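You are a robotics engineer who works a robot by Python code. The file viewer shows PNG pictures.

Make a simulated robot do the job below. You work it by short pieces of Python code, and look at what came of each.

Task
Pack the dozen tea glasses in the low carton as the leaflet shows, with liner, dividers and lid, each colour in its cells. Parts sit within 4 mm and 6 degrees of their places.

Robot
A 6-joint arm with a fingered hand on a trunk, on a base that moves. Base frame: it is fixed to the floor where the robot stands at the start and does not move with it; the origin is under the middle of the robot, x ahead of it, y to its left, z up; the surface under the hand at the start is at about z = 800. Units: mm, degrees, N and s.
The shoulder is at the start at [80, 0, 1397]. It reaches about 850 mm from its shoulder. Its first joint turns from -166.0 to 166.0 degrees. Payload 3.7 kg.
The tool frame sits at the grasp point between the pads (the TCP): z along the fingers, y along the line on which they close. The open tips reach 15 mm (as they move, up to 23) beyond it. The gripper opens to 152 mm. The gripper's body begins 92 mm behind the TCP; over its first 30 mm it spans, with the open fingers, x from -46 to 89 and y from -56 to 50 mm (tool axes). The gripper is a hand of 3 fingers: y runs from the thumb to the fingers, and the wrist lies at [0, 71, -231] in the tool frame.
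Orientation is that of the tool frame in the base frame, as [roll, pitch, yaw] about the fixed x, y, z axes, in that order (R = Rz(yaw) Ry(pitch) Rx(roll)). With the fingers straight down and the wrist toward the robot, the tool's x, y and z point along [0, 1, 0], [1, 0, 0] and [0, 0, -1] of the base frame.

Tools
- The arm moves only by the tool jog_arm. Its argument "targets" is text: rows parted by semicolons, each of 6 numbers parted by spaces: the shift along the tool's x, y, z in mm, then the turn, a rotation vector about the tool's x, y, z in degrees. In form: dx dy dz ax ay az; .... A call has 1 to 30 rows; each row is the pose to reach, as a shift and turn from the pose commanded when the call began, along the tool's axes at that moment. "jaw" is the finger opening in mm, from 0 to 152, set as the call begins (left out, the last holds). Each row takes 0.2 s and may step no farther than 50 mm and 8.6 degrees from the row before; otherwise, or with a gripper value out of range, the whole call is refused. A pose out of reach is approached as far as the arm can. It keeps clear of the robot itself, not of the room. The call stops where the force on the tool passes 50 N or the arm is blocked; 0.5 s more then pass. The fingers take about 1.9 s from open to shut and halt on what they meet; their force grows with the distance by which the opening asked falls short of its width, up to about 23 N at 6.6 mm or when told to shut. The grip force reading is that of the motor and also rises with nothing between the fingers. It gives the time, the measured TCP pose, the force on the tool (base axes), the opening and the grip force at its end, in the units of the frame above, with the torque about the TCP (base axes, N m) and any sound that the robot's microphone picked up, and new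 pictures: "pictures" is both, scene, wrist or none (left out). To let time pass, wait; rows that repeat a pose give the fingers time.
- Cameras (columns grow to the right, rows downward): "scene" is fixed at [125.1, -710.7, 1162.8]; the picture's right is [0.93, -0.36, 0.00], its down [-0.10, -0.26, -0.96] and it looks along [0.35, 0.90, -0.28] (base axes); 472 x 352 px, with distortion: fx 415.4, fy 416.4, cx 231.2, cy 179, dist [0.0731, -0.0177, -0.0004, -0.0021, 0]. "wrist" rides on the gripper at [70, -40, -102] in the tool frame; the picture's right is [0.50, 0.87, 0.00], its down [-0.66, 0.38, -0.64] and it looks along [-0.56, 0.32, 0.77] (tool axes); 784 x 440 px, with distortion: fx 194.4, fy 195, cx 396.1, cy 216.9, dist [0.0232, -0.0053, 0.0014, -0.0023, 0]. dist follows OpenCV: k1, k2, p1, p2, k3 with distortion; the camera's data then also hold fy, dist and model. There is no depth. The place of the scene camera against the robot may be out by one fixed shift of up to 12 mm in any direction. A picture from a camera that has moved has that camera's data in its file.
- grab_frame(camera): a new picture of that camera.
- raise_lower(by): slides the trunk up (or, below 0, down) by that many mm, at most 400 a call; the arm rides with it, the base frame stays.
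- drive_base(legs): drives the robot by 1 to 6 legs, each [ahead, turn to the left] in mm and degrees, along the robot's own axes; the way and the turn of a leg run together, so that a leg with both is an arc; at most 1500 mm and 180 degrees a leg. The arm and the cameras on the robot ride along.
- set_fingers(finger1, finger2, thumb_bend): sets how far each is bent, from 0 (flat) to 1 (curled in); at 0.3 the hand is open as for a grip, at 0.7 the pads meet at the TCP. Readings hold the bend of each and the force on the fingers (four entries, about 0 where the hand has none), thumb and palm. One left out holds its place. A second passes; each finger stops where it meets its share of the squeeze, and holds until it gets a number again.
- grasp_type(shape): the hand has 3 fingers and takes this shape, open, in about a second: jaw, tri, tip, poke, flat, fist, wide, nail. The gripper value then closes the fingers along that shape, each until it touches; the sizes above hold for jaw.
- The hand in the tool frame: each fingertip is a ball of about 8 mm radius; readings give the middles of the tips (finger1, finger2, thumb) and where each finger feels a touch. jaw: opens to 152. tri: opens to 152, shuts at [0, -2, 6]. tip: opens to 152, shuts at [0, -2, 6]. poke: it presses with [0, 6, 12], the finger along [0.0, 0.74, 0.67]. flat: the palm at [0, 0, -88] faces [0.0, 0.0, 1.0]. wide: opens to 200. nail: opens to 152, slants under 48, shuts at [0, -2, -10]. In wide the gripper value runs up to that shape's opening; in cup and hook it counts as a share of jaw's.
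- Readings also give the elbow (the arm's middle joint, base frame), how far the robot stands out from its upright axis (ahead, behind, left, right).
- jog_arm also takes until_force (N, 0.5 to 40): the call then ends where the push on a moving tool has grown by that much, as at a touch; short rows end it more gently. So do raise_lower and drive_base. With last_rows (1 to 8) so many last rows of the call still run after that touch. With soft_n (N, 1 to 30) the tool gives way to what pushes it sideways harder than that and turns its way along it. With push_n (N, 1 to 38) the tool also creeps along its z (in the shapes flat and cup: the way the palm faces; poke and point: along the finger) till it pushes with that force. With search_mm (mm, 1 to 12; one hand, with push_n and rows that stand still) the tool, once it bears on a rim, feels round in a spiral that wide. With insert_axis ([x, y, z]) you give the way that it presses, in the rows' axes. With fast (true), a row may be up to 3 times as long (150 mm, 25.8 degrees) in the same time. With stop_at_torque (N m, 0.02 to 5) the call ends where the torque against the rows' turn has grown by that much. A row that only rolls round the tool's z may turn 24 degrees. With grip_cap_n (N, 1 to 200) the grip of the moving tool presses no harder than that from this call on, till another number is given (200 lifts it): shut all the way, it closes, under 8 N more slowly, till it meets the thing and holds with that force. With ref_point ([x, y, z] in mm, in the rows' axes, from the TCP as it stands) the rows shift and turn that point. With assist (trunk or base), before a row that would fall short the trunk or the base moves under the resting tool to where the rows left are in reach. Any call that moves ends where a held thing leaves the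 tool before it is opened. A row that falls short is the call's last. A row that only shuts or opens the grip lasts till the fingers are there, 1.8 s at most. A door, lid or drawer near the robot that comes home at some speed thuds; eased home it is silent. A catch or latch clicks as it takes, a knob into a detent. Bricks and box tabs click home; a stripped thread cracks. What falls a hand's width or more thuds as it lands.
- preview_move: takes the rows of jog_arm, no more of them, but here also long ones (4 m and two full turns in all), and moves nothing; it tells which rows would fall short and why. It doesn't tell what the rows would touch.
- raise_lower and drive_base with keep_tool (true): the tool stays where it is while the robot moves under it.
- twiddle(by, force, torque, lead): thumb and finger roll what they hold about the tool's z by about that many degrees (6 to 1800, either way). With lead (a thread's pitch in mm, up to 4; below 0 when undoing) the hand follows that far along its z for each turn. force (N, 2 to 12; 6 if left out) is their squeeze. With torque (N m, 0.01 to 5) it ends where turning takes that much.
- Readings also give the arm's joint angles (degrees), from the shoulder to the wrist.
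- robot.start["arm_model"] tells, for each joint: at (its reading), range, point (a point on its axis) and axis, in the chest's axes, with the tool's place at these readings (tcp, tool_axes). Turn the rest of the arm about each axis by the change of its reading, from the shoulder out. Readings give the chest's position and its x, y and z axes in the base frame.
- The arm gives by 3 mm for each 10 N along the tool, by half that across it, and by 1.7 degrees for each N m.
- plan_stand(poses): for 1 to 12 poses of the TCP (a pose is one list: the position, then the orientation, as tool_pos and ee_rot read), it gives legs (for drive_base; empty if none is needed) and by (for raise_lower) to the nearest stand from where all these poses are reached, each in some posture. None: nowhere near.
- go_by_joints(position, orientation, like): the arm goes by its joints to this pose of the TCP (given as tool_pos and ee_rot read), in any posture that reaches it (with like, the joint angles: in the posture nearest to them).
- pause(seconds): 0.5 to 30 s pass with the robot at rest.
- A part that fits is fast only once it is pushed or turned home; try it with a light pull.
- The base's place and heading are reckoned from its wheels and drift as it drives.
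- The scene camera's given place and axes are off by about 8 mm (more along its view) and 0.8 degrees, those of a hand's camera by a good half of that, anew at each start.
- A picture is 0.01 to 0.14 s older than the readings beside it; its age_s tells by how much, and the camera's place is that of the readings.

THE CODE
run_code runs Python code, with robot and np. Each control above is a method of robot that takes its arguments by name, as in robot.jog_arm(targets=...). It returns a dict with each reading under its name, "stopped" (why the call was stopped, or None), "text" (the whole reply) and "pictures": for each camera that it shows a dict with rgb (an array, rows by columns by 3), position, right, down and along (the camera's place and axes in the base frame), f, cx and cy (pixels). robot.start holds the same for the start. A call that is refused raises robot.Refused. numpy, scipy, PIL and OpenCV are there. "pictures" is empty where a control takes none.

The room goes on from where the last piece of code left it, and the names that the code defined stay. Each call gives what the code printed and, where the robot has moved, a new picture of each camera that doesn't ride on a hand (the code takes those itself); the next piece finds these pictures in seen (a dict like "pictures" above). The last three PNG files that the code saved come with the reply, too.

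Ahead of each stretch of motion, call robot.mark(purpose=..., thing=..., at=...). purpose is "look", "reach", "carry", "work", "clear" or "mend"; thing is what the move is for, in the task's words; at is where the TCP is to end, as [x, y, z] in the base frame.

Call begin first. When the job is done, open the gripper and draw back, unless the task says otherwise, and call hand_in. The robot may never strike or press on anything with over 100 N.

Request:
begin()

```text
The code runs in /workdir/runs/start0.
time: 0.0
tool_pos: [421.2, 426.9, 1038.8]
ee_rot: [-180.0, 0.1, 90.0]
force: [-0.3, 0.0, -0.8]
wrist_torque: [-0.02, 0.02, 0.01]
width: 152.1
gripper_force: 0.1
shape: jaw
bend: [0.3, 0.3, 0.3]
finger forces: [0.0, 0.0, 0.0, 0.0, 0.1, 0.0]
fingertips: [[73.4, 41.8, 5.9], [-73.3, 42.1, 5.3], [-0.6, -84.2, 5.7]]
joint angles: [-45.9, 69.7, 0.0, 18.7, 30.7, -115.2, 52.5]
elbow: [309.8, 238.4, 1313.0]
trunk travel left (down, up): [-757.0, 83.0]
robot x, y, heading: [-1.7, -3.7, 0.1]
stands out: [554.0, 268.0, 522.0, 304.0]
chest position: [-0.3, -0.5, 1397.3]
chest axes: [[1.0, 0.0, 0.0], [0.0, 1.0, -0.0002], [0.0, 0.0002, 1.0]]
at 0 s; pictures: scene
```

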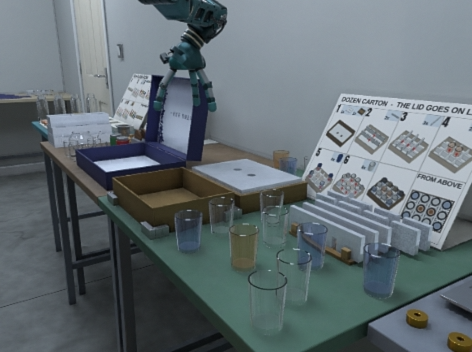

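```python
import numpy as np, cv2
from PIL import Image
print(robot.start.keys())
for k,v in robot.start.items():
    if k!='pictures': print(k, v)
s=robot.grab_frame(camera='scene'); w=robot.grab_frame(camera='wrist')
print(s.keys())
ps=s['pictures']['scene']; pw=w['pictures']['wrist']
print({k:v for k,v in ps.items() if k!='rgb'});print({k:v for k,v in pw.items() if k!='rgb'})
Image.fromarray(ps['rgb']).resize((472*3,352*3),Image.LANCZOS).save('s.png')
Image.fromarray(pw['rgb']).resize((784*2,440*2),Image.LANCZOS).save('w.png')
```

```text
dict_keys(['stopped', 'text', 'time', 'tool_pos', 'ee_rot', 'force', 'wrist_torque', 'width', 'gripper_force', 'shape', 'bend', 'finger forces', 'fingertips', 'joint angles', 'elbow', 'trunk travel left (down, up)', 'robot x, y, heading', 'stands out', 'chest position', 'chest axes', 'pictures', 'arm_model'])
stopped None
text time: 0.0
tool_pos: [421.2, 426.9, 1038.8]
ee_rot: [-180.0, 0.1, 90.0]
force: [-0.3, 0.0, -0.8]
wrist_torque: [-0.02, 0.02, 0.01]
width: 152.1
gripper_force: 0.1
shape: jaw
bend: [0.3, 0.3, 0.3]
finger forces: [0.0, 0.0, 0.0, 0.0, 0.1, 0.0]
fingertips: [[73.4, 41.8, 5.9], [-73.3, 42.1, 5.3], [-0.6, -84.2, 5.7]]
joint angles: [-45.9, 69.7, 0.0, 18.7, 30.7, -115.2, 52.5]
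elbow: [309.8, 238.4, 1313.0]
trunk travel left (down, up): [-757.0, 83.0]
robot x, y, heading: [-1.7, -3.7, 0.1]
stands out: [554.0, 268.0, 522.0, 304.0]
chest position: [-0.3, -0.5, 1397.3]
chest axes: [[1.0, 0.0, 0.0], [0.0, 1.0, -0.0002], [0.0, 0.0002, 1.0]]
time 0.0
tool_pos [421.2, 426.9, 1038.8]
ee_rot [-180.0, 0.1, 90.0]
force [-0.3, 0.0, -0.8]
wrist_torque [-0.02, 0.02, 0.01]
width 152.1
gripper_force 0.1
shape jaw
bend [0.3, 0.3, 0.3]
finger forces [0.0, 0.0, 0.0, 0.0, 0.1, 0.0]
fingertips [[73.4, 41.8, 5.9], [-73.3, 42.1, 5.3], [-0.6, -84.2, 5.7]]
joint angles [-45.9, 69.7, 0.0, 18.7, 30.7, -115.2, 52.5]
elbow [309.8, 238.4, 1313.0]
trunk travel left (down, up) [-757.0, 83.0]
robot x, y, heading [-1.7, -3.7, 0.1]
stands out [554.0, 268.0, 522.0, 304.0]
chest position [-0.3, -0.5, 1397.3]
chest axes [[1.0, 0.0, 0.0], [0.0, 1.0, -0.0002], [0.0, 0.0002, 1.0]]
arm_model {'at': [-45.94, 69.72, 0.0, 18.67, 30.68, -115.17, 52.53], 'range': [[-164.0, 164.0], [-66.0, 124.0], [0.0, 0.0], [2.0, 147.0], [-164.0, 164.0], [-115.0, 55.0], [-172.0, 172.0]], 'point': [[80.0, -0.2, 98.3], [80.0, -0.2, 0.1], [146.8, 68.8, -35.4], [311.0, 238.6, -85.3], [368.6, 298.0, -122.7], [492.3, 425.9, -127.7], [447.3, 425.9, -181.3]], 'axis': [[0.0, 0.0002, -1.0], [0.7186, -0.6954, -0.0001], [0.0, 0.0, 0.0], [0.7186, -0.6954, -0.0001], [0.6952, 0.7183, -0.028], [0.608, -0.6083, -0.5102], [-0.6427, 0.0001, -0.7661]], 'slides': [False, False, False, False, False, False, False], 'tcp': [421.6, 425.9, -358.3], 'tool_axes': [[0.0, 1.0, 0.0002], [1.0, 0.0, 0.0001], [0.0001, 0.0002, -1.0]]}
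dict_keys(['stopped', 'text', 'taken', 'pictures'])
{'position': array([ 125.1, -710.7, 1162.8]), 'right': array([ 0.9328, -0.3605,  0.    ]), 'down': array([-0.1011, -0.2616, -0.9599]), 'along': array([ 0.346 ,  0.8953, -0.2805]), 'f': 415.4, 'cx': 231.2, 'cy': 179.0, 'fy': 416.4, 'dist': array([ 0.0731, -0.0177, -0.0004, -0.0021,  0.    ]), 'model': 'radial', 'age_s': 0.031}
{'position': array([ 382.2,  494.8, 1139.6]), 'right': array([8.659e-01, 5.002e-01, 6.000e-04]), 'down': array([ 0.3824, -0.6627,  0.6439]), 'along': array([ 0.3225, -0.5574, -0.7651]), 'f': 194.4, 'cx': 396.1, 'cy': 216.9, 'fy': 195.0, 'dist': array([ 0.0232, -0.0053,  0.0014, -0.0023,  0.    ]), 'model': 'radial', 'age_s': 0.043}
at 0 s; pictures: s.png, w.png
```

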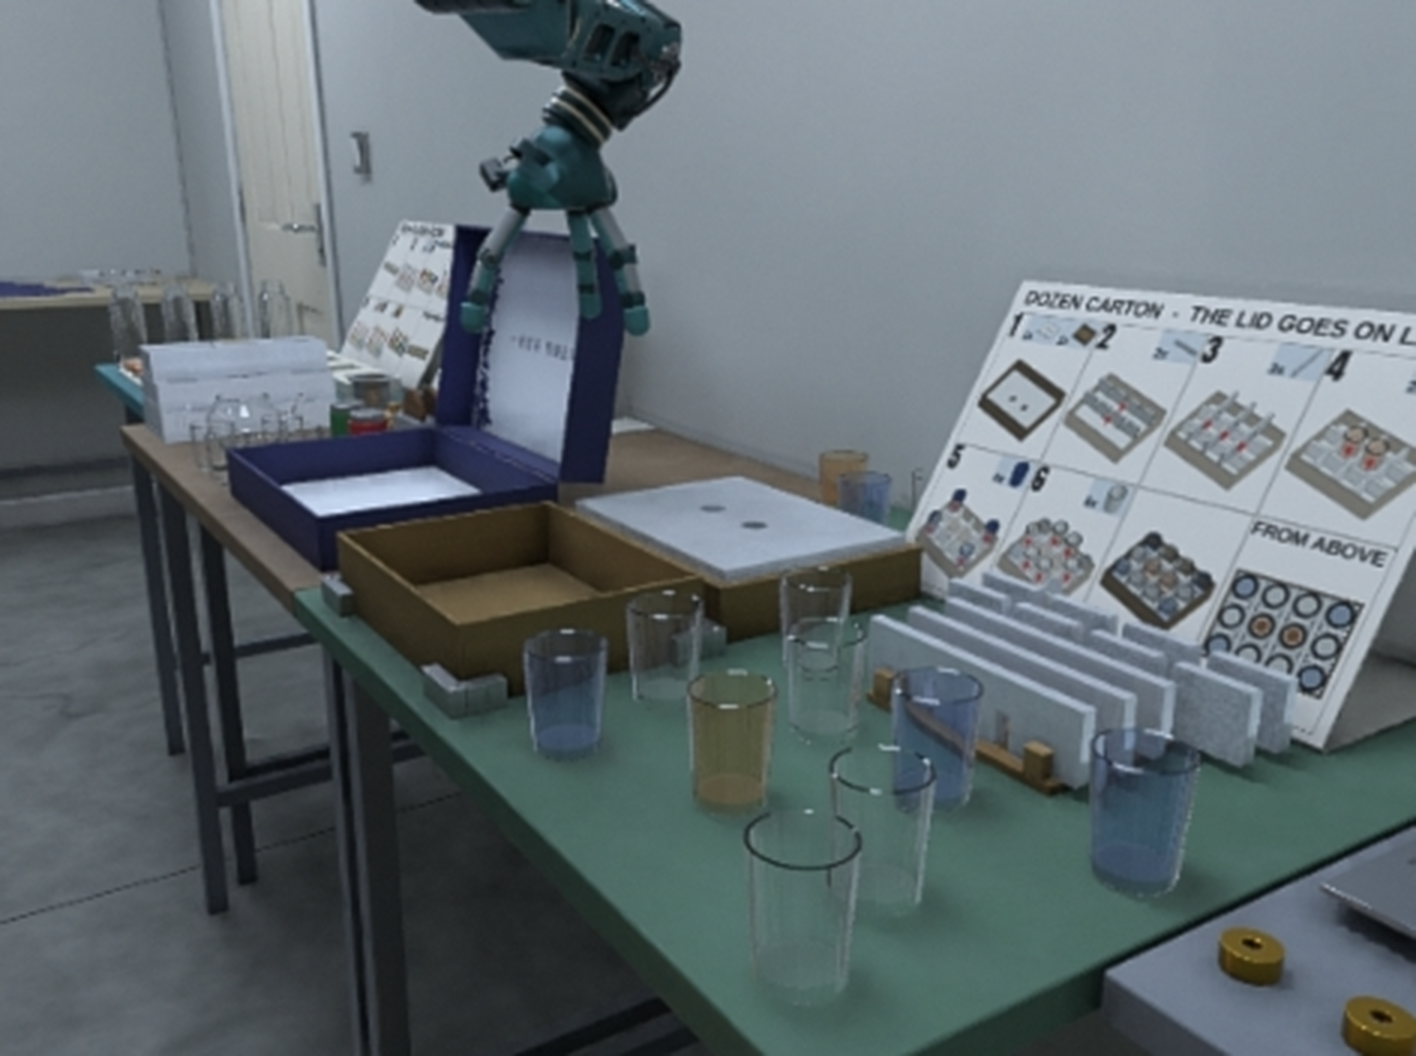

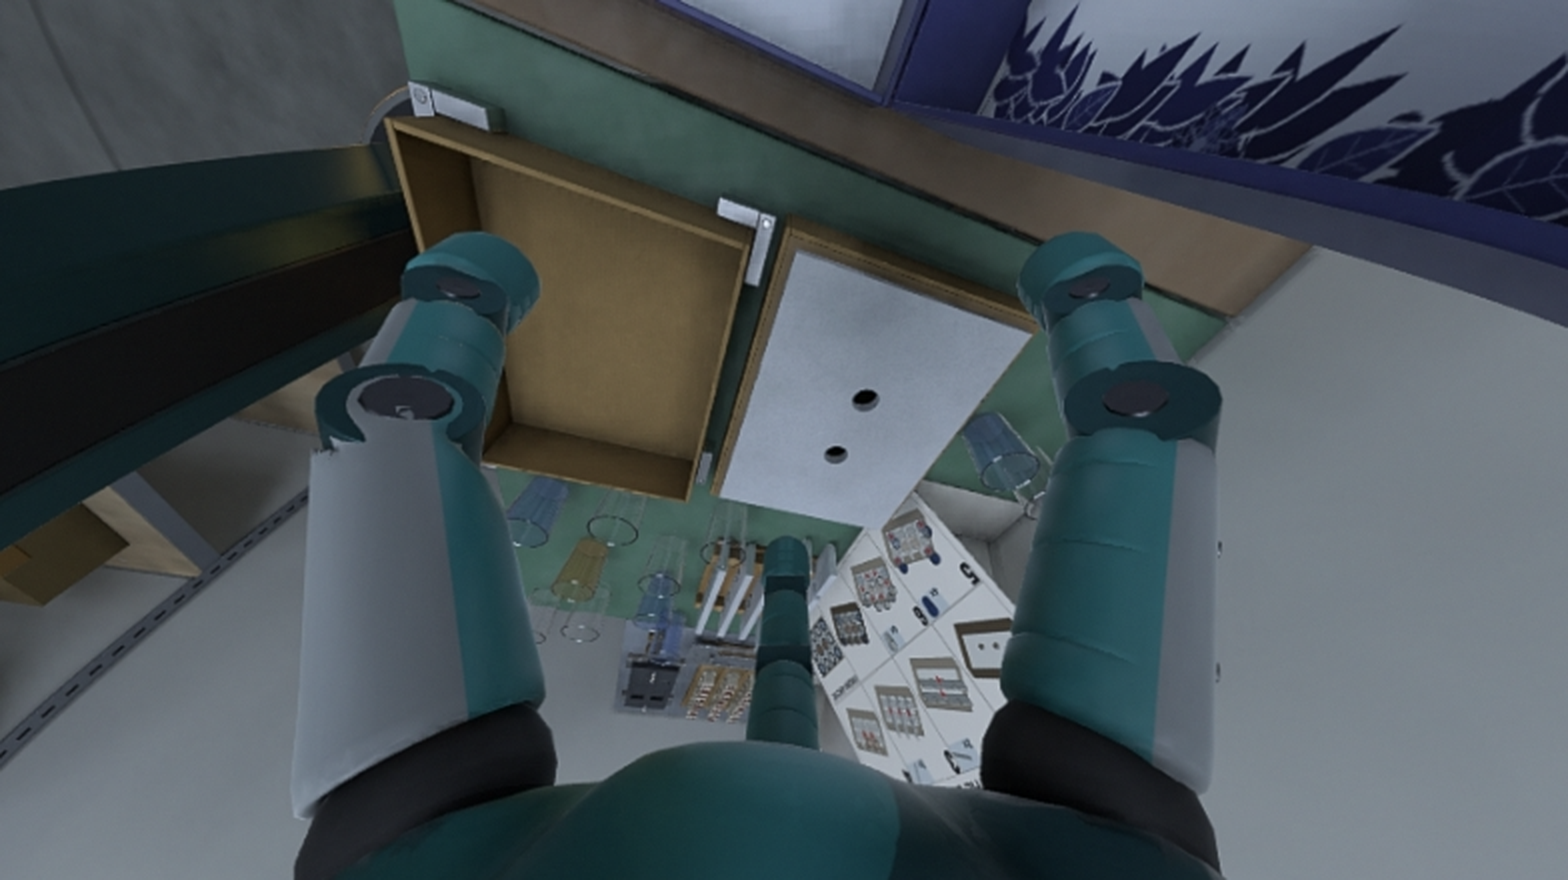

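```python
from scipy.spatial.transform import Rotation as Rot
def grab(cam,n=6):
    ims=[]
    for i in range(n):
        p=robot.grab_frame(camera=cam)['pictures'][cam]
        ims.append(p['rgb'].astype(np.float32))
    p=dict(p); p['img']=np.mean(ims,0); return p
def crop(p,box,sc,name,gain=1.0):
    im=p['img'] if 'img' in p else p['rgb']
    x0,y0,x1,y1=box
    c=np.clip(im[y0:y1,x0:x1]*gain,0,255).astype(np.float32)
    c=cv2.resize(c,None,fx=sc,fy=sc,interpolation=cv2.INTER_CUBIC)
    Image.fromarray(np.clip(c,0,255).astype(np.uint8)).save(name)
S0=grab('scene',12); W0=grab('wrist',12)
crop(S0,(295,85,472,260),7,'a.png',1.3)
crop(W0,(390,230,530,400),7,'b.png',1.4)
crop(S0,(90,140,420,345),4,'c.png',1.4)
```

```text
at 0 s; pictures: a.png, b.png, c.png
```

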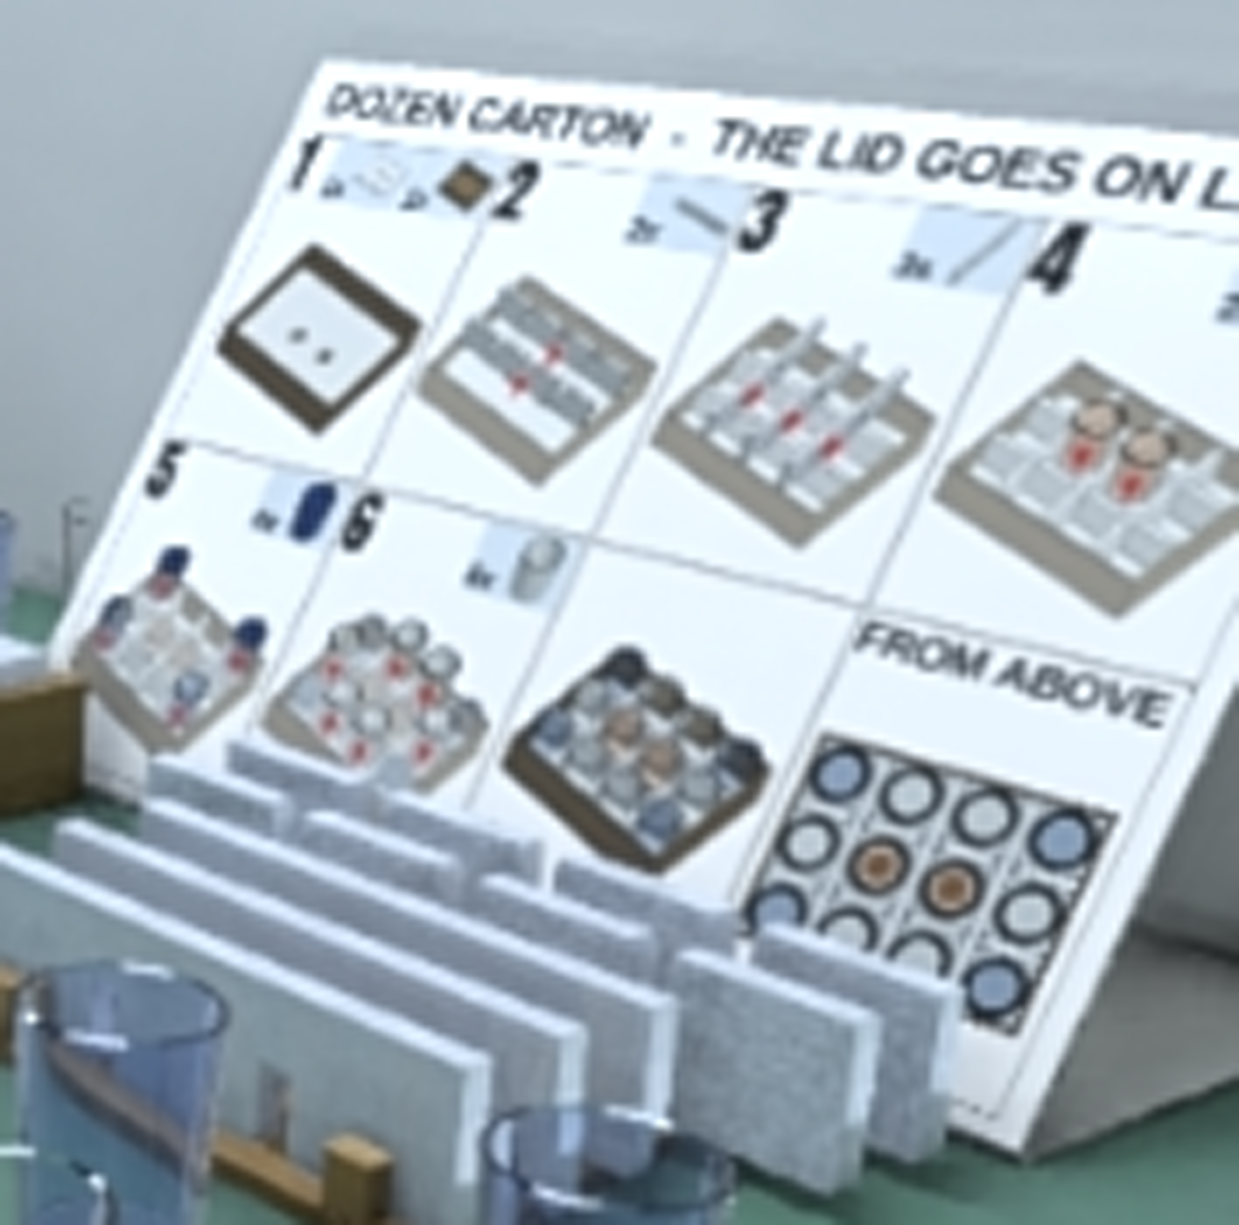

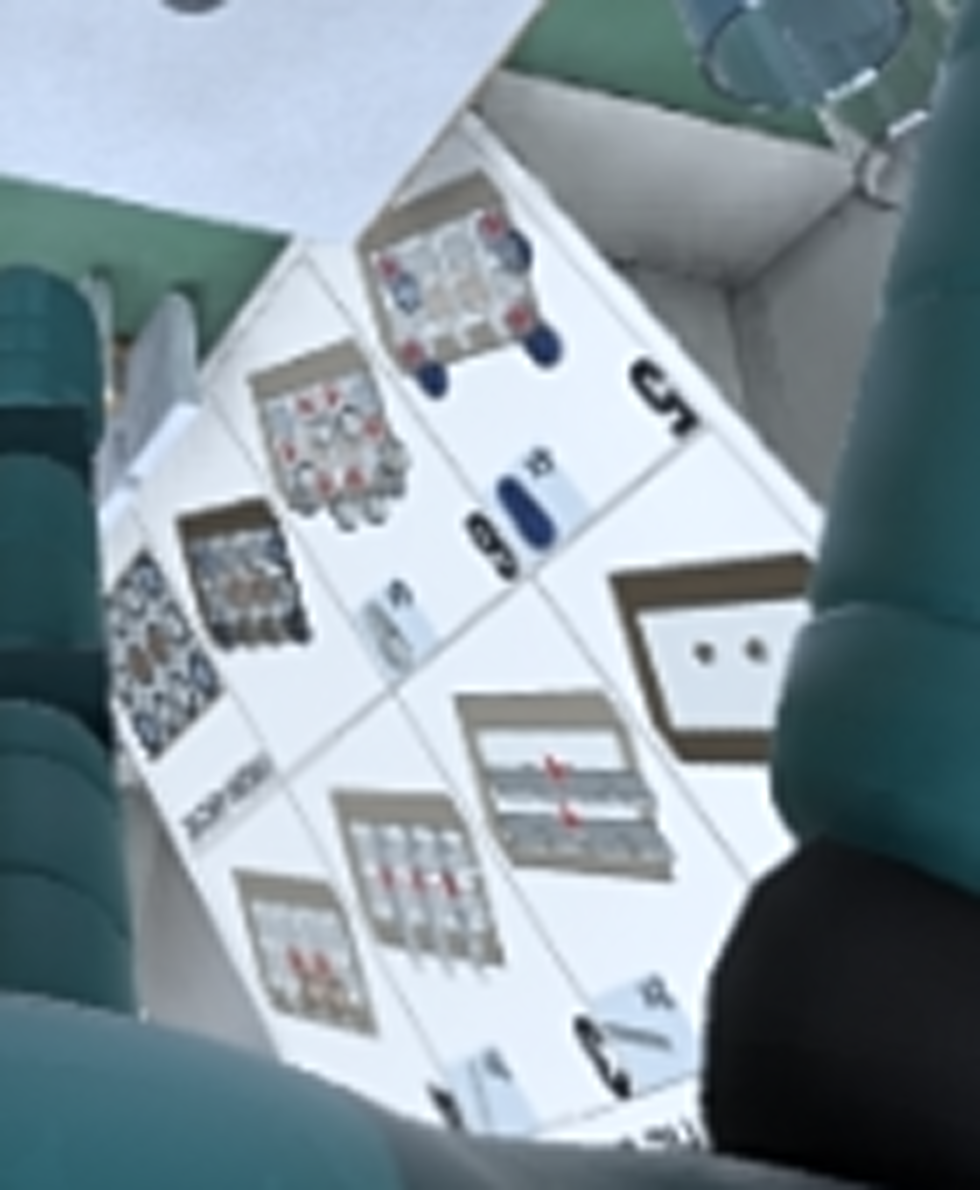

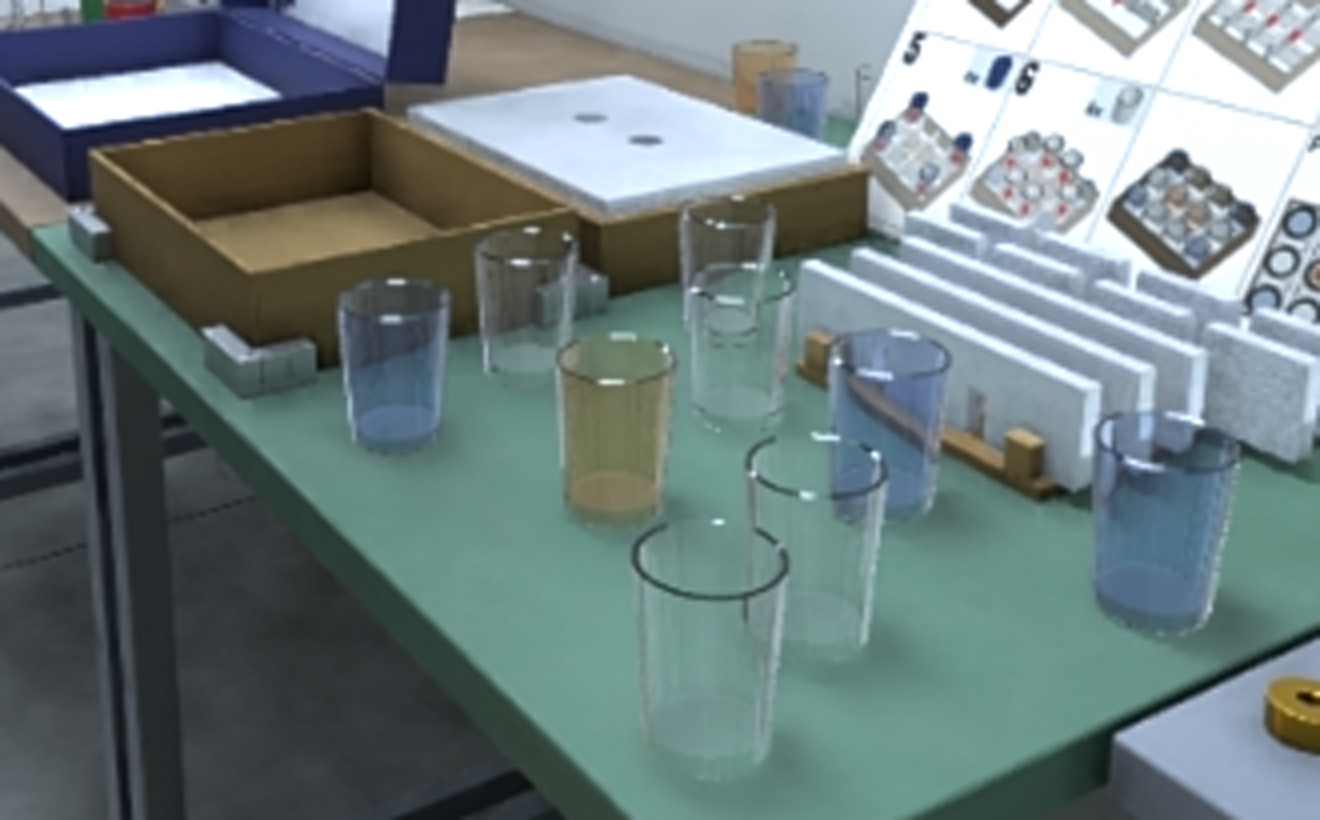

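```python
def KD(p):
    return np.array([[p['f'],0,p['cx']],[0,p['fy'],p['cy']],[0,0,1.]]),np.array(p['dist'],float)
def Rc(p): return np.array([p['right'],p['down'],p['along']],float)  # rows
def ray(p,uv):
    K,D=KD(p); uv=np.array(uv,float).reshape(-1,1,2)
    n=cv2.undistortPointsIter(uv,K,D,None,None,(cv2.TERM_CRITERIA_COUNT|cv2.TERM_CRITERIA_EPS,100,1e-10)).reshape(-1,2)
    d=np.c_[n,np.ones(len(n))]@Rc(p)
    return d/np.linalg.norm(d,axis=1)[:,None]
def onz(p,uv,z):
    d=ray(p,uv); o=np.array(p['position'],float)
    t=(z-o[2])/d[:,2]
    return (o+d*t[:,None]).squeeze()
def proj(p,X):
    X=np.array(X,float).reshape(-1,3); K,D=KD(p)
    c=(X-np.array(p['position']))@Rc(p).T
    x=c[:,0]/c[:,2]; y=c[:,1]/c[:,2]; r2=x*x+y*y
    k1,k2,p1,p2,k3=D
    f=1+k1*r2+k2*r2**2+k3*r2**3
    xd=x*f+2*p1*x*y+p2*(r2+2*x*x); yd=y*f+p1*(r2+2*y*y)+2*p2*x*y
    uv=np.c_[K[0,0]*xd+K[0,2],K[1,1]*yd+K[1,2]]
    uv[(c[:,2]<=1)|(r2>7)]=-1e4
    return uv
def tri(obs):
    A=np.zeros((3,3));b=np.zeros(3)
    for p,uv in obs:
        d=ray(p,uv)[0]; M=np.eye(3)-np.outer(d,d); A+=M; b+=M@np.array(p['position'])
    X=np.linalg.solve(A,b)
    return X,[np.round(proj(p,X)[0]-np.array(uv),1) for p,uv in obs]
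np.set_printoptions(precision=1,suppress=True,linewidth=160)
def cs(x,y): return ((x+.5)/4-.5+90,(y+.5)/4-.5+140)
def w2(x,y): return ((x+.5)/2-.5,(y+.5)/2-.5)
pairs={'carton near-left top':(cs(90,151),w2(386,118)),'carton far-left top':(cs(374,108),w2(752,244)),'carton far-right top':(cs(578,210),w2(690,501)),
'hole1':(cs(590,118),w2(866,400)),'hole2':(cs(645,140),w2(836,455)),'liner nl':(cs(408,108),w2(796,250)),'liner fl':(cs(628,75),w2(1034,334)),'liner nr':(cs(606,204),w2(720,497))}
for k,(a,b) in pairs.items(): print(k,tri([(S0,a),(W0,b)]))
g={'blue1':(397,428),'clear1':(527,360),'clear2':(728,320),'clear3':(738,408),'amber':(615,500),'blue2':(885,495),'clear4':(808,625),'clear5':(708,738),'blue3':(1152,600)}
for k,v in g.items(): print(k,onz(S0,cs(*v),805))
for k,v in {'tab nl':(35,228),'tab nr':(640,840),'tabedge':(1300,625),'rack1':(797,372),'rack2':(1043,498)}.items(): print(k,onz(S0,cs(*v),800))
crop(W0,(180,20,560,340),4,'b.png',1.4)
```

```text
carton near-left top (array([206.6, 378.7, 865.2]), [array([-2.9, -1.3]), array([10.4,  5.6])])
carton far-left top (array([403.6, 418.3, 861.2]), [array([-3.3,  0.5]), array([5.5, 5.5])])
carton far-right top (array([457.3, 146.7, 859. ]), [array([-2.6,  1.4]), array([2.1, 2.3])])
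hole1 (array([547.2, 351. , 854.1]), [array([-2.1,  1.4]), array([2.5, 3. ])])
hole2 (array([560.5, 281.8, 854.8]), [array([-1.8,  1.4]), array([1.9, 2.5])])
liner nl (array([431.6, 428.3, 855.4]), [array([-3.2,  0.7]), array([5. , 5.4])])
liner fl (array([627.3, 468.9, 851.3]), [array([-1.8,  1.5]), array([3.1, 3.6])])
liner nr (array([483.7, 164.7, 854.5]), [array([-2. ,  1.2]), array([1.6, 1.9])])
blue1 [317.9  19.4 805. ]
clear1 [406.   75.1 805. ]
clear2 [533.4  87.7 805. ]
clear3 [485.  -20.7 805. ]
amber [389.4 -87.8 805. ]
blue2 [ 505.3 -126.9  805. ]
clear4 [ 420.6 -208.1  805. ]
clear5 [ 353.1 -258.3  805. ]
blue3 [ 558.3 -239.9  805. ]
tab nl [177.4 418.5 800. ]
tab nr [ 312.7 -291.7  800. ]
tabedge [ 606.3 -267.9  800. ]
rack1 [540.4  18.4 800. ]
rack2 [ 576.5 -146.3  800. ]
at 0 s; pictures: b.png
```

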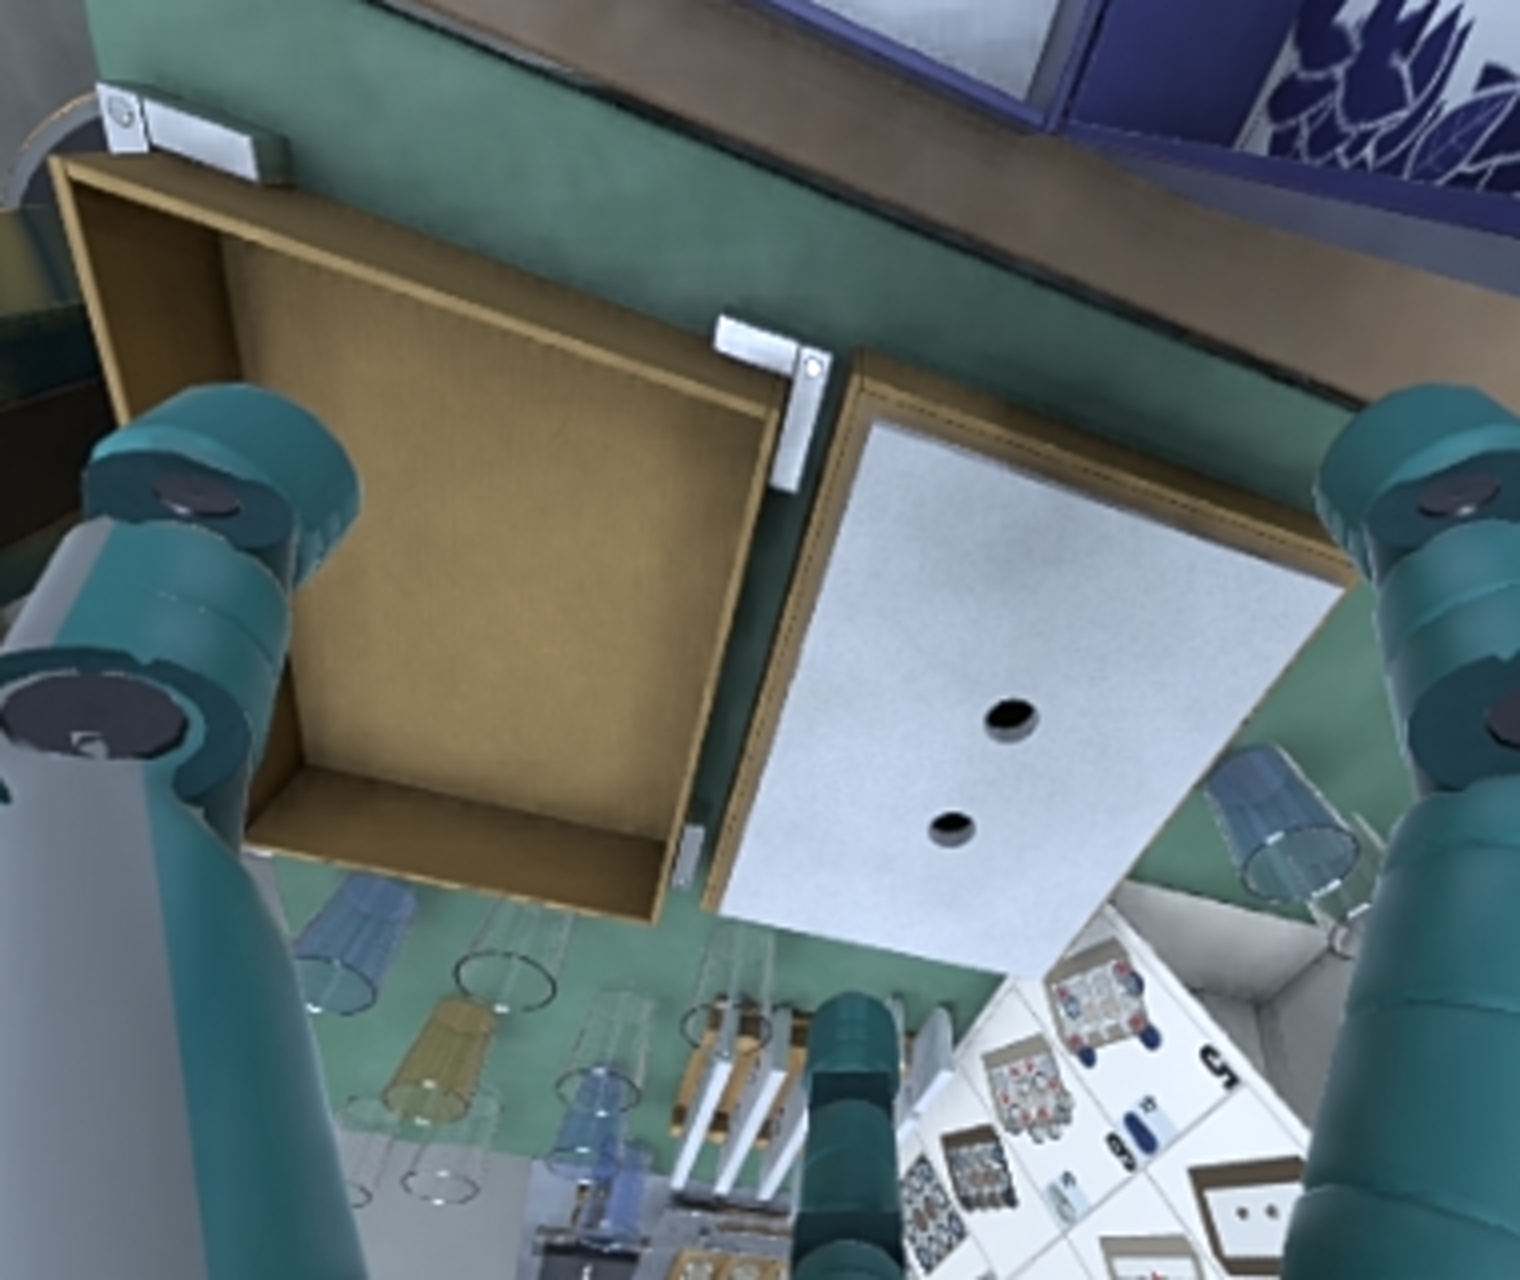

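```python
AM=robot.start['arm_model']
q0=np.array(AM['at']); PT=np.array(AM['point']); AX=np.array(AM['axis']); RG=np.array(AM['range'])
JI=[0,1,3,4,5,6]
def fk(q):
    R=np.eye(3); t=np.zeros(3); pts=[]
    for i in range(7):
        pts.append(R@PT[i]+t)
        if i==2: continue
        a=AX[i]/np.linalg.norm(AX[i]); Ri=Rot.from_rotvec(a*np.radians(q[i]-q0[i])).as_matrix()
        t=t+R@(PT[i]-Ri@PT[i]); R=R@Ri
    return R@np.array(AM['tcp'])+t, R@np.array(AM['tool_axes']).T, pts
from scipy.optimize import least_squares
def Rdown(yaw): return Rot.from_euler('xyz',[180,0,yaw],degrees=True).as_matrix()
def ik(p,R,chest=(0,0,1397),head=0,qi=None):
    Rz=Rot.from_euler('z',head,degrees=True).as_matrix()
    pl=Rz.T@(np.array(p,float)-np.array(chest)); Rl=Rz.T@R
    def f(x):
        q=np.zeros(7); q[JI]=x; a,b,_=fk(q)
        return np.r_[a-pl,200*Rot.from_matrix(b.T@Rl).as_rotvec()]
    x0=np.clip((q0 if qi is None else np.array(qi))[JI],RG[JI,0]+.1,RG[JI,1]-.1)
    r=least_squares(f,x0,bounds=(RG[JI,0],RG[JI,1]),max_nfev=60)
    q=np.zeros(7); q[JI]=r.x
    return q,np.linalg.norm(r.fun)
print(fk(q0)[:2], ik([421.2,426.9,1038.8],Rdown(90)))
crop(S0,(165,180,335,345),7,'a.png',1.4)
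crop(S0,(275,180,445,310),8,'b.png',1.3)
crop(S0,(255,135,325,190),14,'c.png',1.3)
```

```text
(array([ 421.6,  425.9, -358.3]), array([[ 0.,  1.,  0.],
       [ 1.,  0.,  0.],
       [ 0.,  0., -1.]])) (array([ -46. ,   70.9,    0. ,   16.1,   30.4, -113.9,   51.8]), np.float64(2.8627206151451303e-13))
at 0 s; pictures: a.png, b.png, c.png
```

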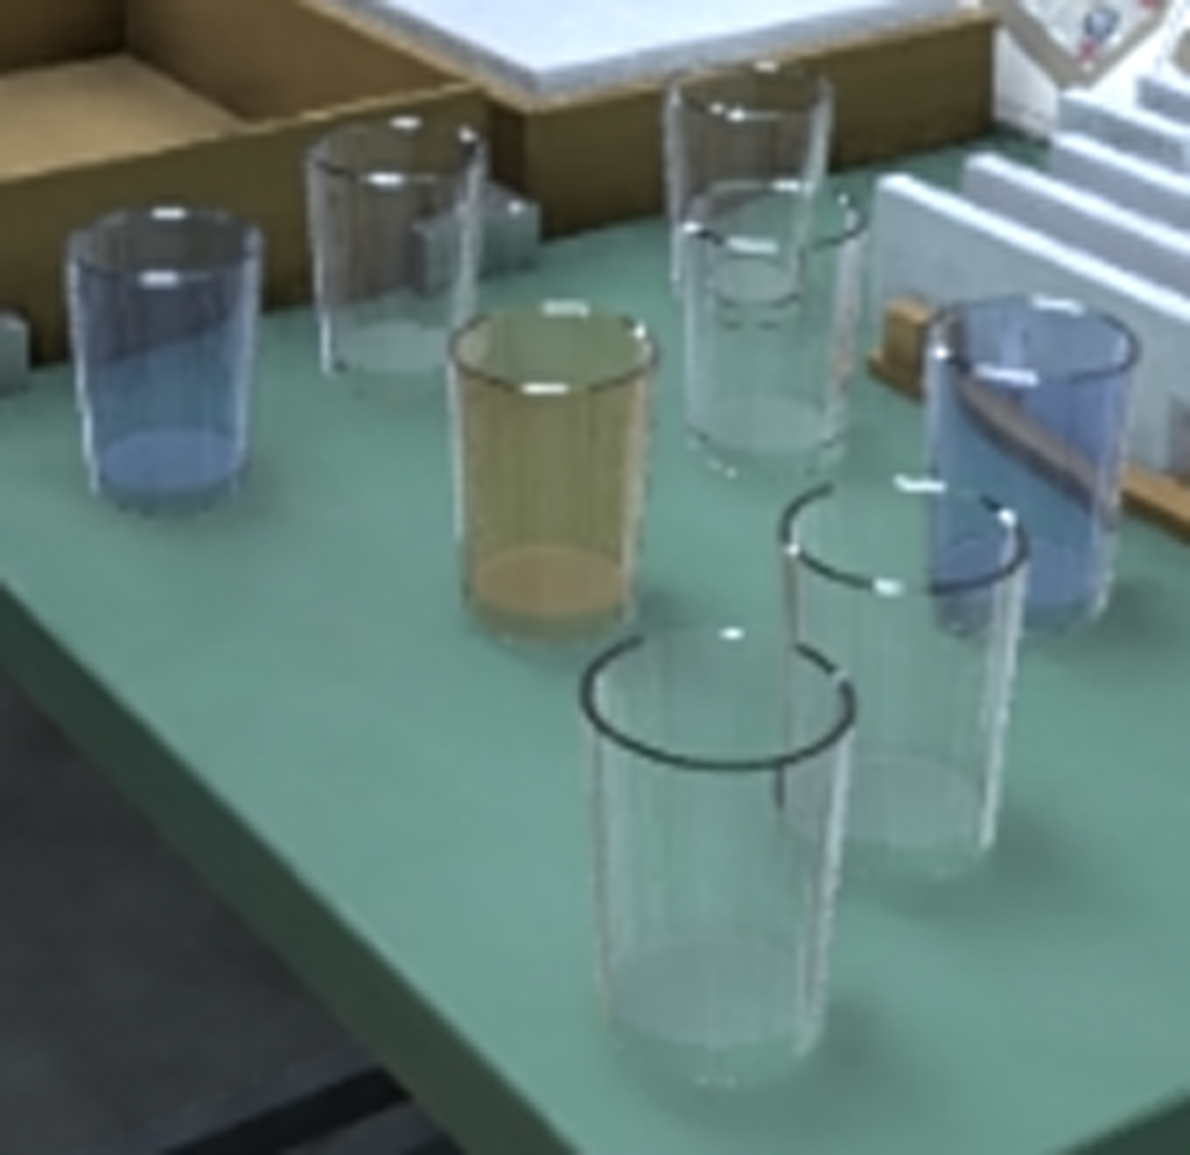

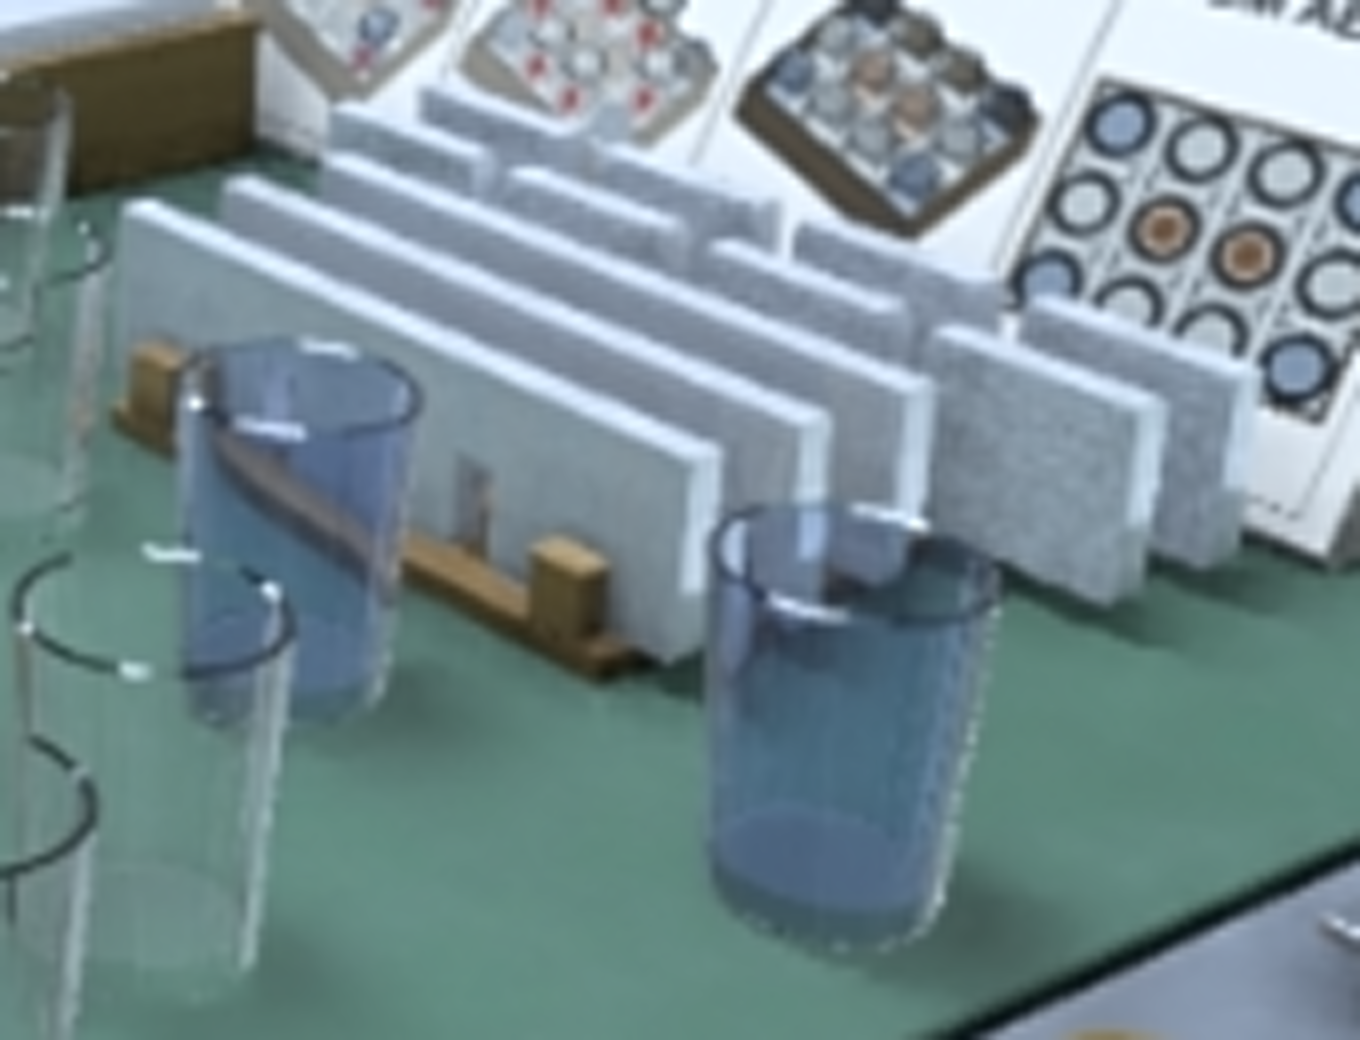

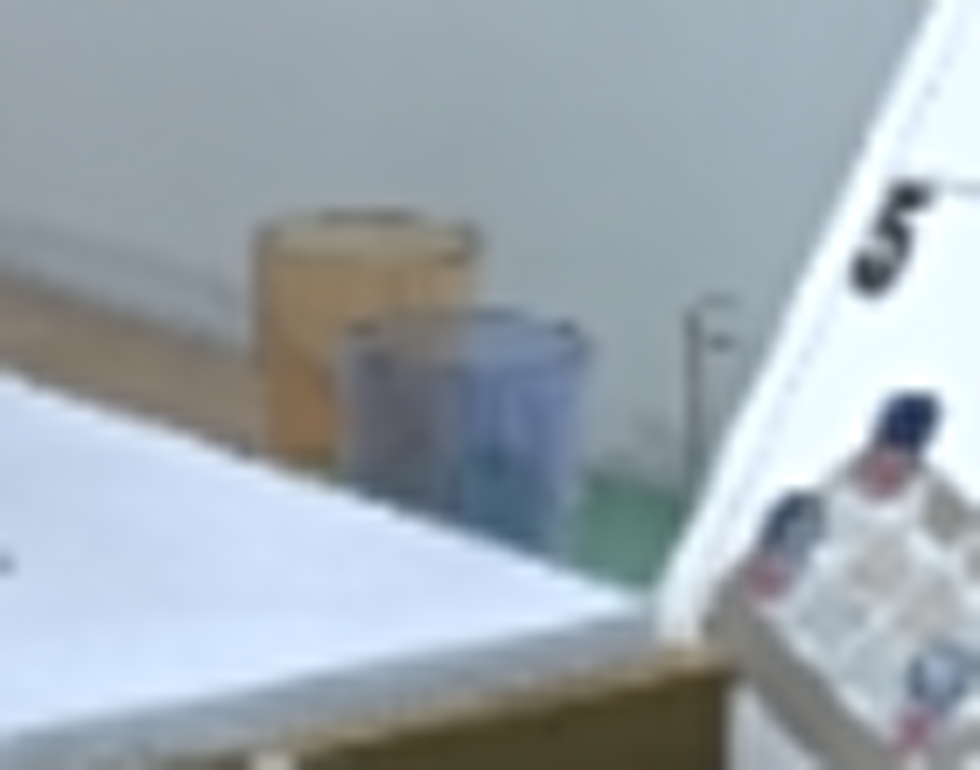

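```python
def mk(box,sc): return lambda x,y: ((x+.5)/sc-.5+box[0],(y+.5)/sc-.5+box[1])
ca=mk((165,180),7); cb=mk((275,180),8); cc=mk((255,135),14); wb=mk((180,20),4)
# rim centres seen in both
pp={'blue1':(ca(165,245),wb(330,985)),'clear1':(ca(396,151),wb(506,980)),'clear2':(ca(749,90),wb(727,1028)),'clear3':(ca(775,215),wb(598,1090)),'amber':(ca(554,348),wb(426,1103)),'blue2':(ca(1036,340),wb(585,1162)),'clear4':(ca(905,537),wb(441,1185)),'blue4':(cc(466,340),wb(1298,863))}
for k,(a,b) in pp.items(): print(k,tri([(S0,a),(W0,b)]))
print('clear5 rim',onz(S0,[ca(583,697),ca(857,703),ca(720,700)],878), 'base',onz(S0,[ca(605,1020),ca(820,1025),ca(713,1022)],800))
print('far',onz(S0,[cc(368,238),cc(466,340),cc(800,325)],878))
print('div L',onz(S0,[cb(135,207),cb(235,183),cb(337,156),cb(340,107),cb(430,92)],862))
print('div R',onz(S0,[cb(707,453),cb(815,415),cb(918,383),cb(1152,405),cb(1250,372)],862))
print('div bottom',onz(S0,[cb(668,662),cb(1105,602)],805))
sa=mk((295,85),7)
print('leaflet bottom',onz(S0,[sa(1025,1158),sa(85,800)],800))
print('leaflet top',tri([(S0,sa(322,60)),(S0,sa(322,60))]) if 0 else '')
```

```text
blue1 (array([312.7,  22.5, 870.8]), [array([-3.3,  0.5]), array([2.8, 1.4])])
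clear1 (array([397. ,  70.4, 870. ]), [array([-3.2,  1.3]), array([2.4, 2.1])])
clear2 (array([524.5,  84.4, 868.7]), [array([-2.1,  1.7]), array([1.4, 2.1])])
clear3 (array([478.6, -23. , 870. ]), [array([-2.6,  2. ]), array([1.4, 2. ])])
amber (array([383.2, -88.5, 871.8]), [array([-3.1,  1.5]), array([1.7, 1.6])])
blue2 (array([ 500.9, -126.4,  870.3]), [array([-2.2,  1.9]), array([0.8, 1.5])])
clear4 (array([ 415.6, -210.9,  871.8]), [array([-2.6,  1.8]), array([0.9, 1.3])])
blue4 (array([716.3, 359. , 866.7]), [array([-1.3,  1.6]), array([2. , 2.6])])
clear5 rim [[ 325.5 -254.2  878. ]
 [ 373.3 -274.9  878. ]
 [ 349.4 -264.6  878. ]] base [[ 334.6 -246.4  800. ]
 [ 374.2 -263.3  800. ]
 [ 354.6 -254.8  800. ]]
far [[733.4 429.1 878. ]
 [706.7 334.4 878. ]
 [778.7 320.7 878. ]]
div L [[543.4  17.5 862. ]
 [577.9  24.6 862. ]
 [615.7  34.  862. ]
 [640.   70.9 862. ]
 [672.2  73.6 862. ]]
div R [[ 582.9 -165.4  862. ]
 [ 618.7 -156.8  862. ]
 [ 652.9 -150.1  862. ]
 [ 692.9 -178.3  862. ]
 [ 728.3 -171.2  862. ]]
div bottom [[ 587.5 -153.2  805. ]
 [ 702.  -163.7  805. ]]
leaflet bottom [[ 776.6 -158.6  800. ]
 [ 692.9  198.4  800. ]]
leaflet top
at 0 s; pictures: none, as the robot has not moved
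```

```python
import time
t=time.time()
for dz in (-600,-500,-400,-300,-200):
    print('dz',dz)
    for r in (120,200,300,400,500,560,620,660):
        s=''; qi=np.array([0,20,0,90,0,-60,0.])
        for yaw in range(-90,271,15):
            best=1e9
            for q_ in ([0,20,0,90,0,-60,90-yaw if abs(90-yaw)<170 else 160],[0,50,0,40,0,-60,yaw-90 if abs(90-yaw)<170 else -160]):
                q,e=ik([80+r,0,1397+dz],Rdown(yaw),qi=np.array(q_,float))
                best=min(best,e)
                if e<0.5: break
            s+='#' if best<0.5 else '.'
        print('%4d'%r,s[:12],s[12],s[13:])
    if time.time()-t>200: break
print(time.time()-t)
```

```text
dz -600
 120 .#######.... . ....#######.
 200 .#######.... . ....#######.
 300 .########... . ...########.
 400 .########### # ###########.
 500 .####....... . .......####.
 560 ............ . ............
 620 ............ . ............
 660 ............ . ............
dz -500
 120 .#####...... . .......####.
 200 .#####...... . ......#####.
 300 .#####...... . ......#####.
 400 .######..... . .....######.
 500 .########... . ...########.
 560 .####....... . .......####.
 620 ............ . ............
 660 ............ . ............
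dz -400
 120 ............ . ............
 200 ............ . ............
 300 .###........ . ........###.
 400 .####....... . .......####.
 500 .######..... . .....######.
 560 .#######.... . ....#######.
 620 .###........ . ........###.
 660 ............ . ............
dz -300
 120 ............ . ............
 200 ............ . ............
 300 ............ . ............
 400 .#.......... . ..........#.
 500 .####....... . .......####.
 560 .######..... . .....######.
 620 .####....... . .......####.
 660 .##......... . .........##.
dz -200
 120 ............ . ............
 200 ............ . ............
 300 ............ . ............
 400 ............ . ............
 500 .#.......... . ..........#.
 560 .####....... . .......####.
 620 .#####...... . ......#####.
 660 .##......... . .........##.
116.38866686820984
at 0 s; pictures: none, as the robot has not moved
```

```python
tests={'far amber':[[745,455,875,180,0,-30]],
'far both':[[745,455,875,180,0,-30],[790,345,875,180,0,-30]],
'far+near':[[745,455,875,180,0,-30],[790,345,875,180,0,-30],[349,-262,875,180,0,-100],[558,-240,875,180,0,-90]],
'far+near+carton':[[745,455,875,180,0,-30],[790,345,875,180,0,-30],[349,-262,875,180,0,-100],[332,263,875,180,0,-19]],
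'div':[[700,-48,865,180,0,-79],[332,263,875,180,0,-19],[332,263,960,180,0,-19]]}
for k,v in tests.items():
    try:
        r=robot.plan_stand(poses=v); print(k,r['text'])
    except Exception as e: print(k,'ERR',e)
print(onz(W0,[w2(370,120),w2(385,98),w2(408,88),w2(362,140)],250))
for uv in [(0,183),(200,160),(365,143),(0,365),(200,290),(400,232),(0,500),(200,390),(370,300),(0,555),(300,385)]:
    d=ray(W0,w2(*uv))[0]; print(uv,np.degrees(np.arctan2(d[1],d[0])).round(1),np.degrees(np.arcsin(d[2])).round(1))
crop(W0,(0,0,300,440),3,'a.png',2.5)
crop(S0,(130,0,240,125),9,'b.png',1.8)
```

```text
far amber legs: [[0.0, 18.4], [237.2, 0.0], [0.0, -18.4]]
by: -300.0
far both legs: [[0.0, 18.4], [237.2, 0.0], [0.0, -3.4]]
by: -300.0
far+near legs: [[0.0, 18.4], [237.2, 0.0], [0.0, -3.4]]
by: -100.0
far+near+carton legs: None
by: None
div legs: [[225.0, 0.0]]
by: 0.0
[[-241.3  101.   250. ]
 [-216.7  149.2  250. ]
 [-182.8  183.9  250. ]
 [-256.2   59.8  250. ]]
(0, 183) -145.8 -30.3
(200, 160) -145.4 -39.2
(365, 143) -145.4 -49.1
(0, 365) -135.8 -23.2
(200, 290) -136.0 -33.4
(400, 232) -135.5 -47.1
(0, 500) -129.0 -17.2
(200, 390) -129.2 -28.1
(370, 300) -130.0 -41.1
(0, 555) -126.4 -14.8
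(300, 385) -125.9 -32.2
at 0 s; pictures: scene, a.png, b.png
```

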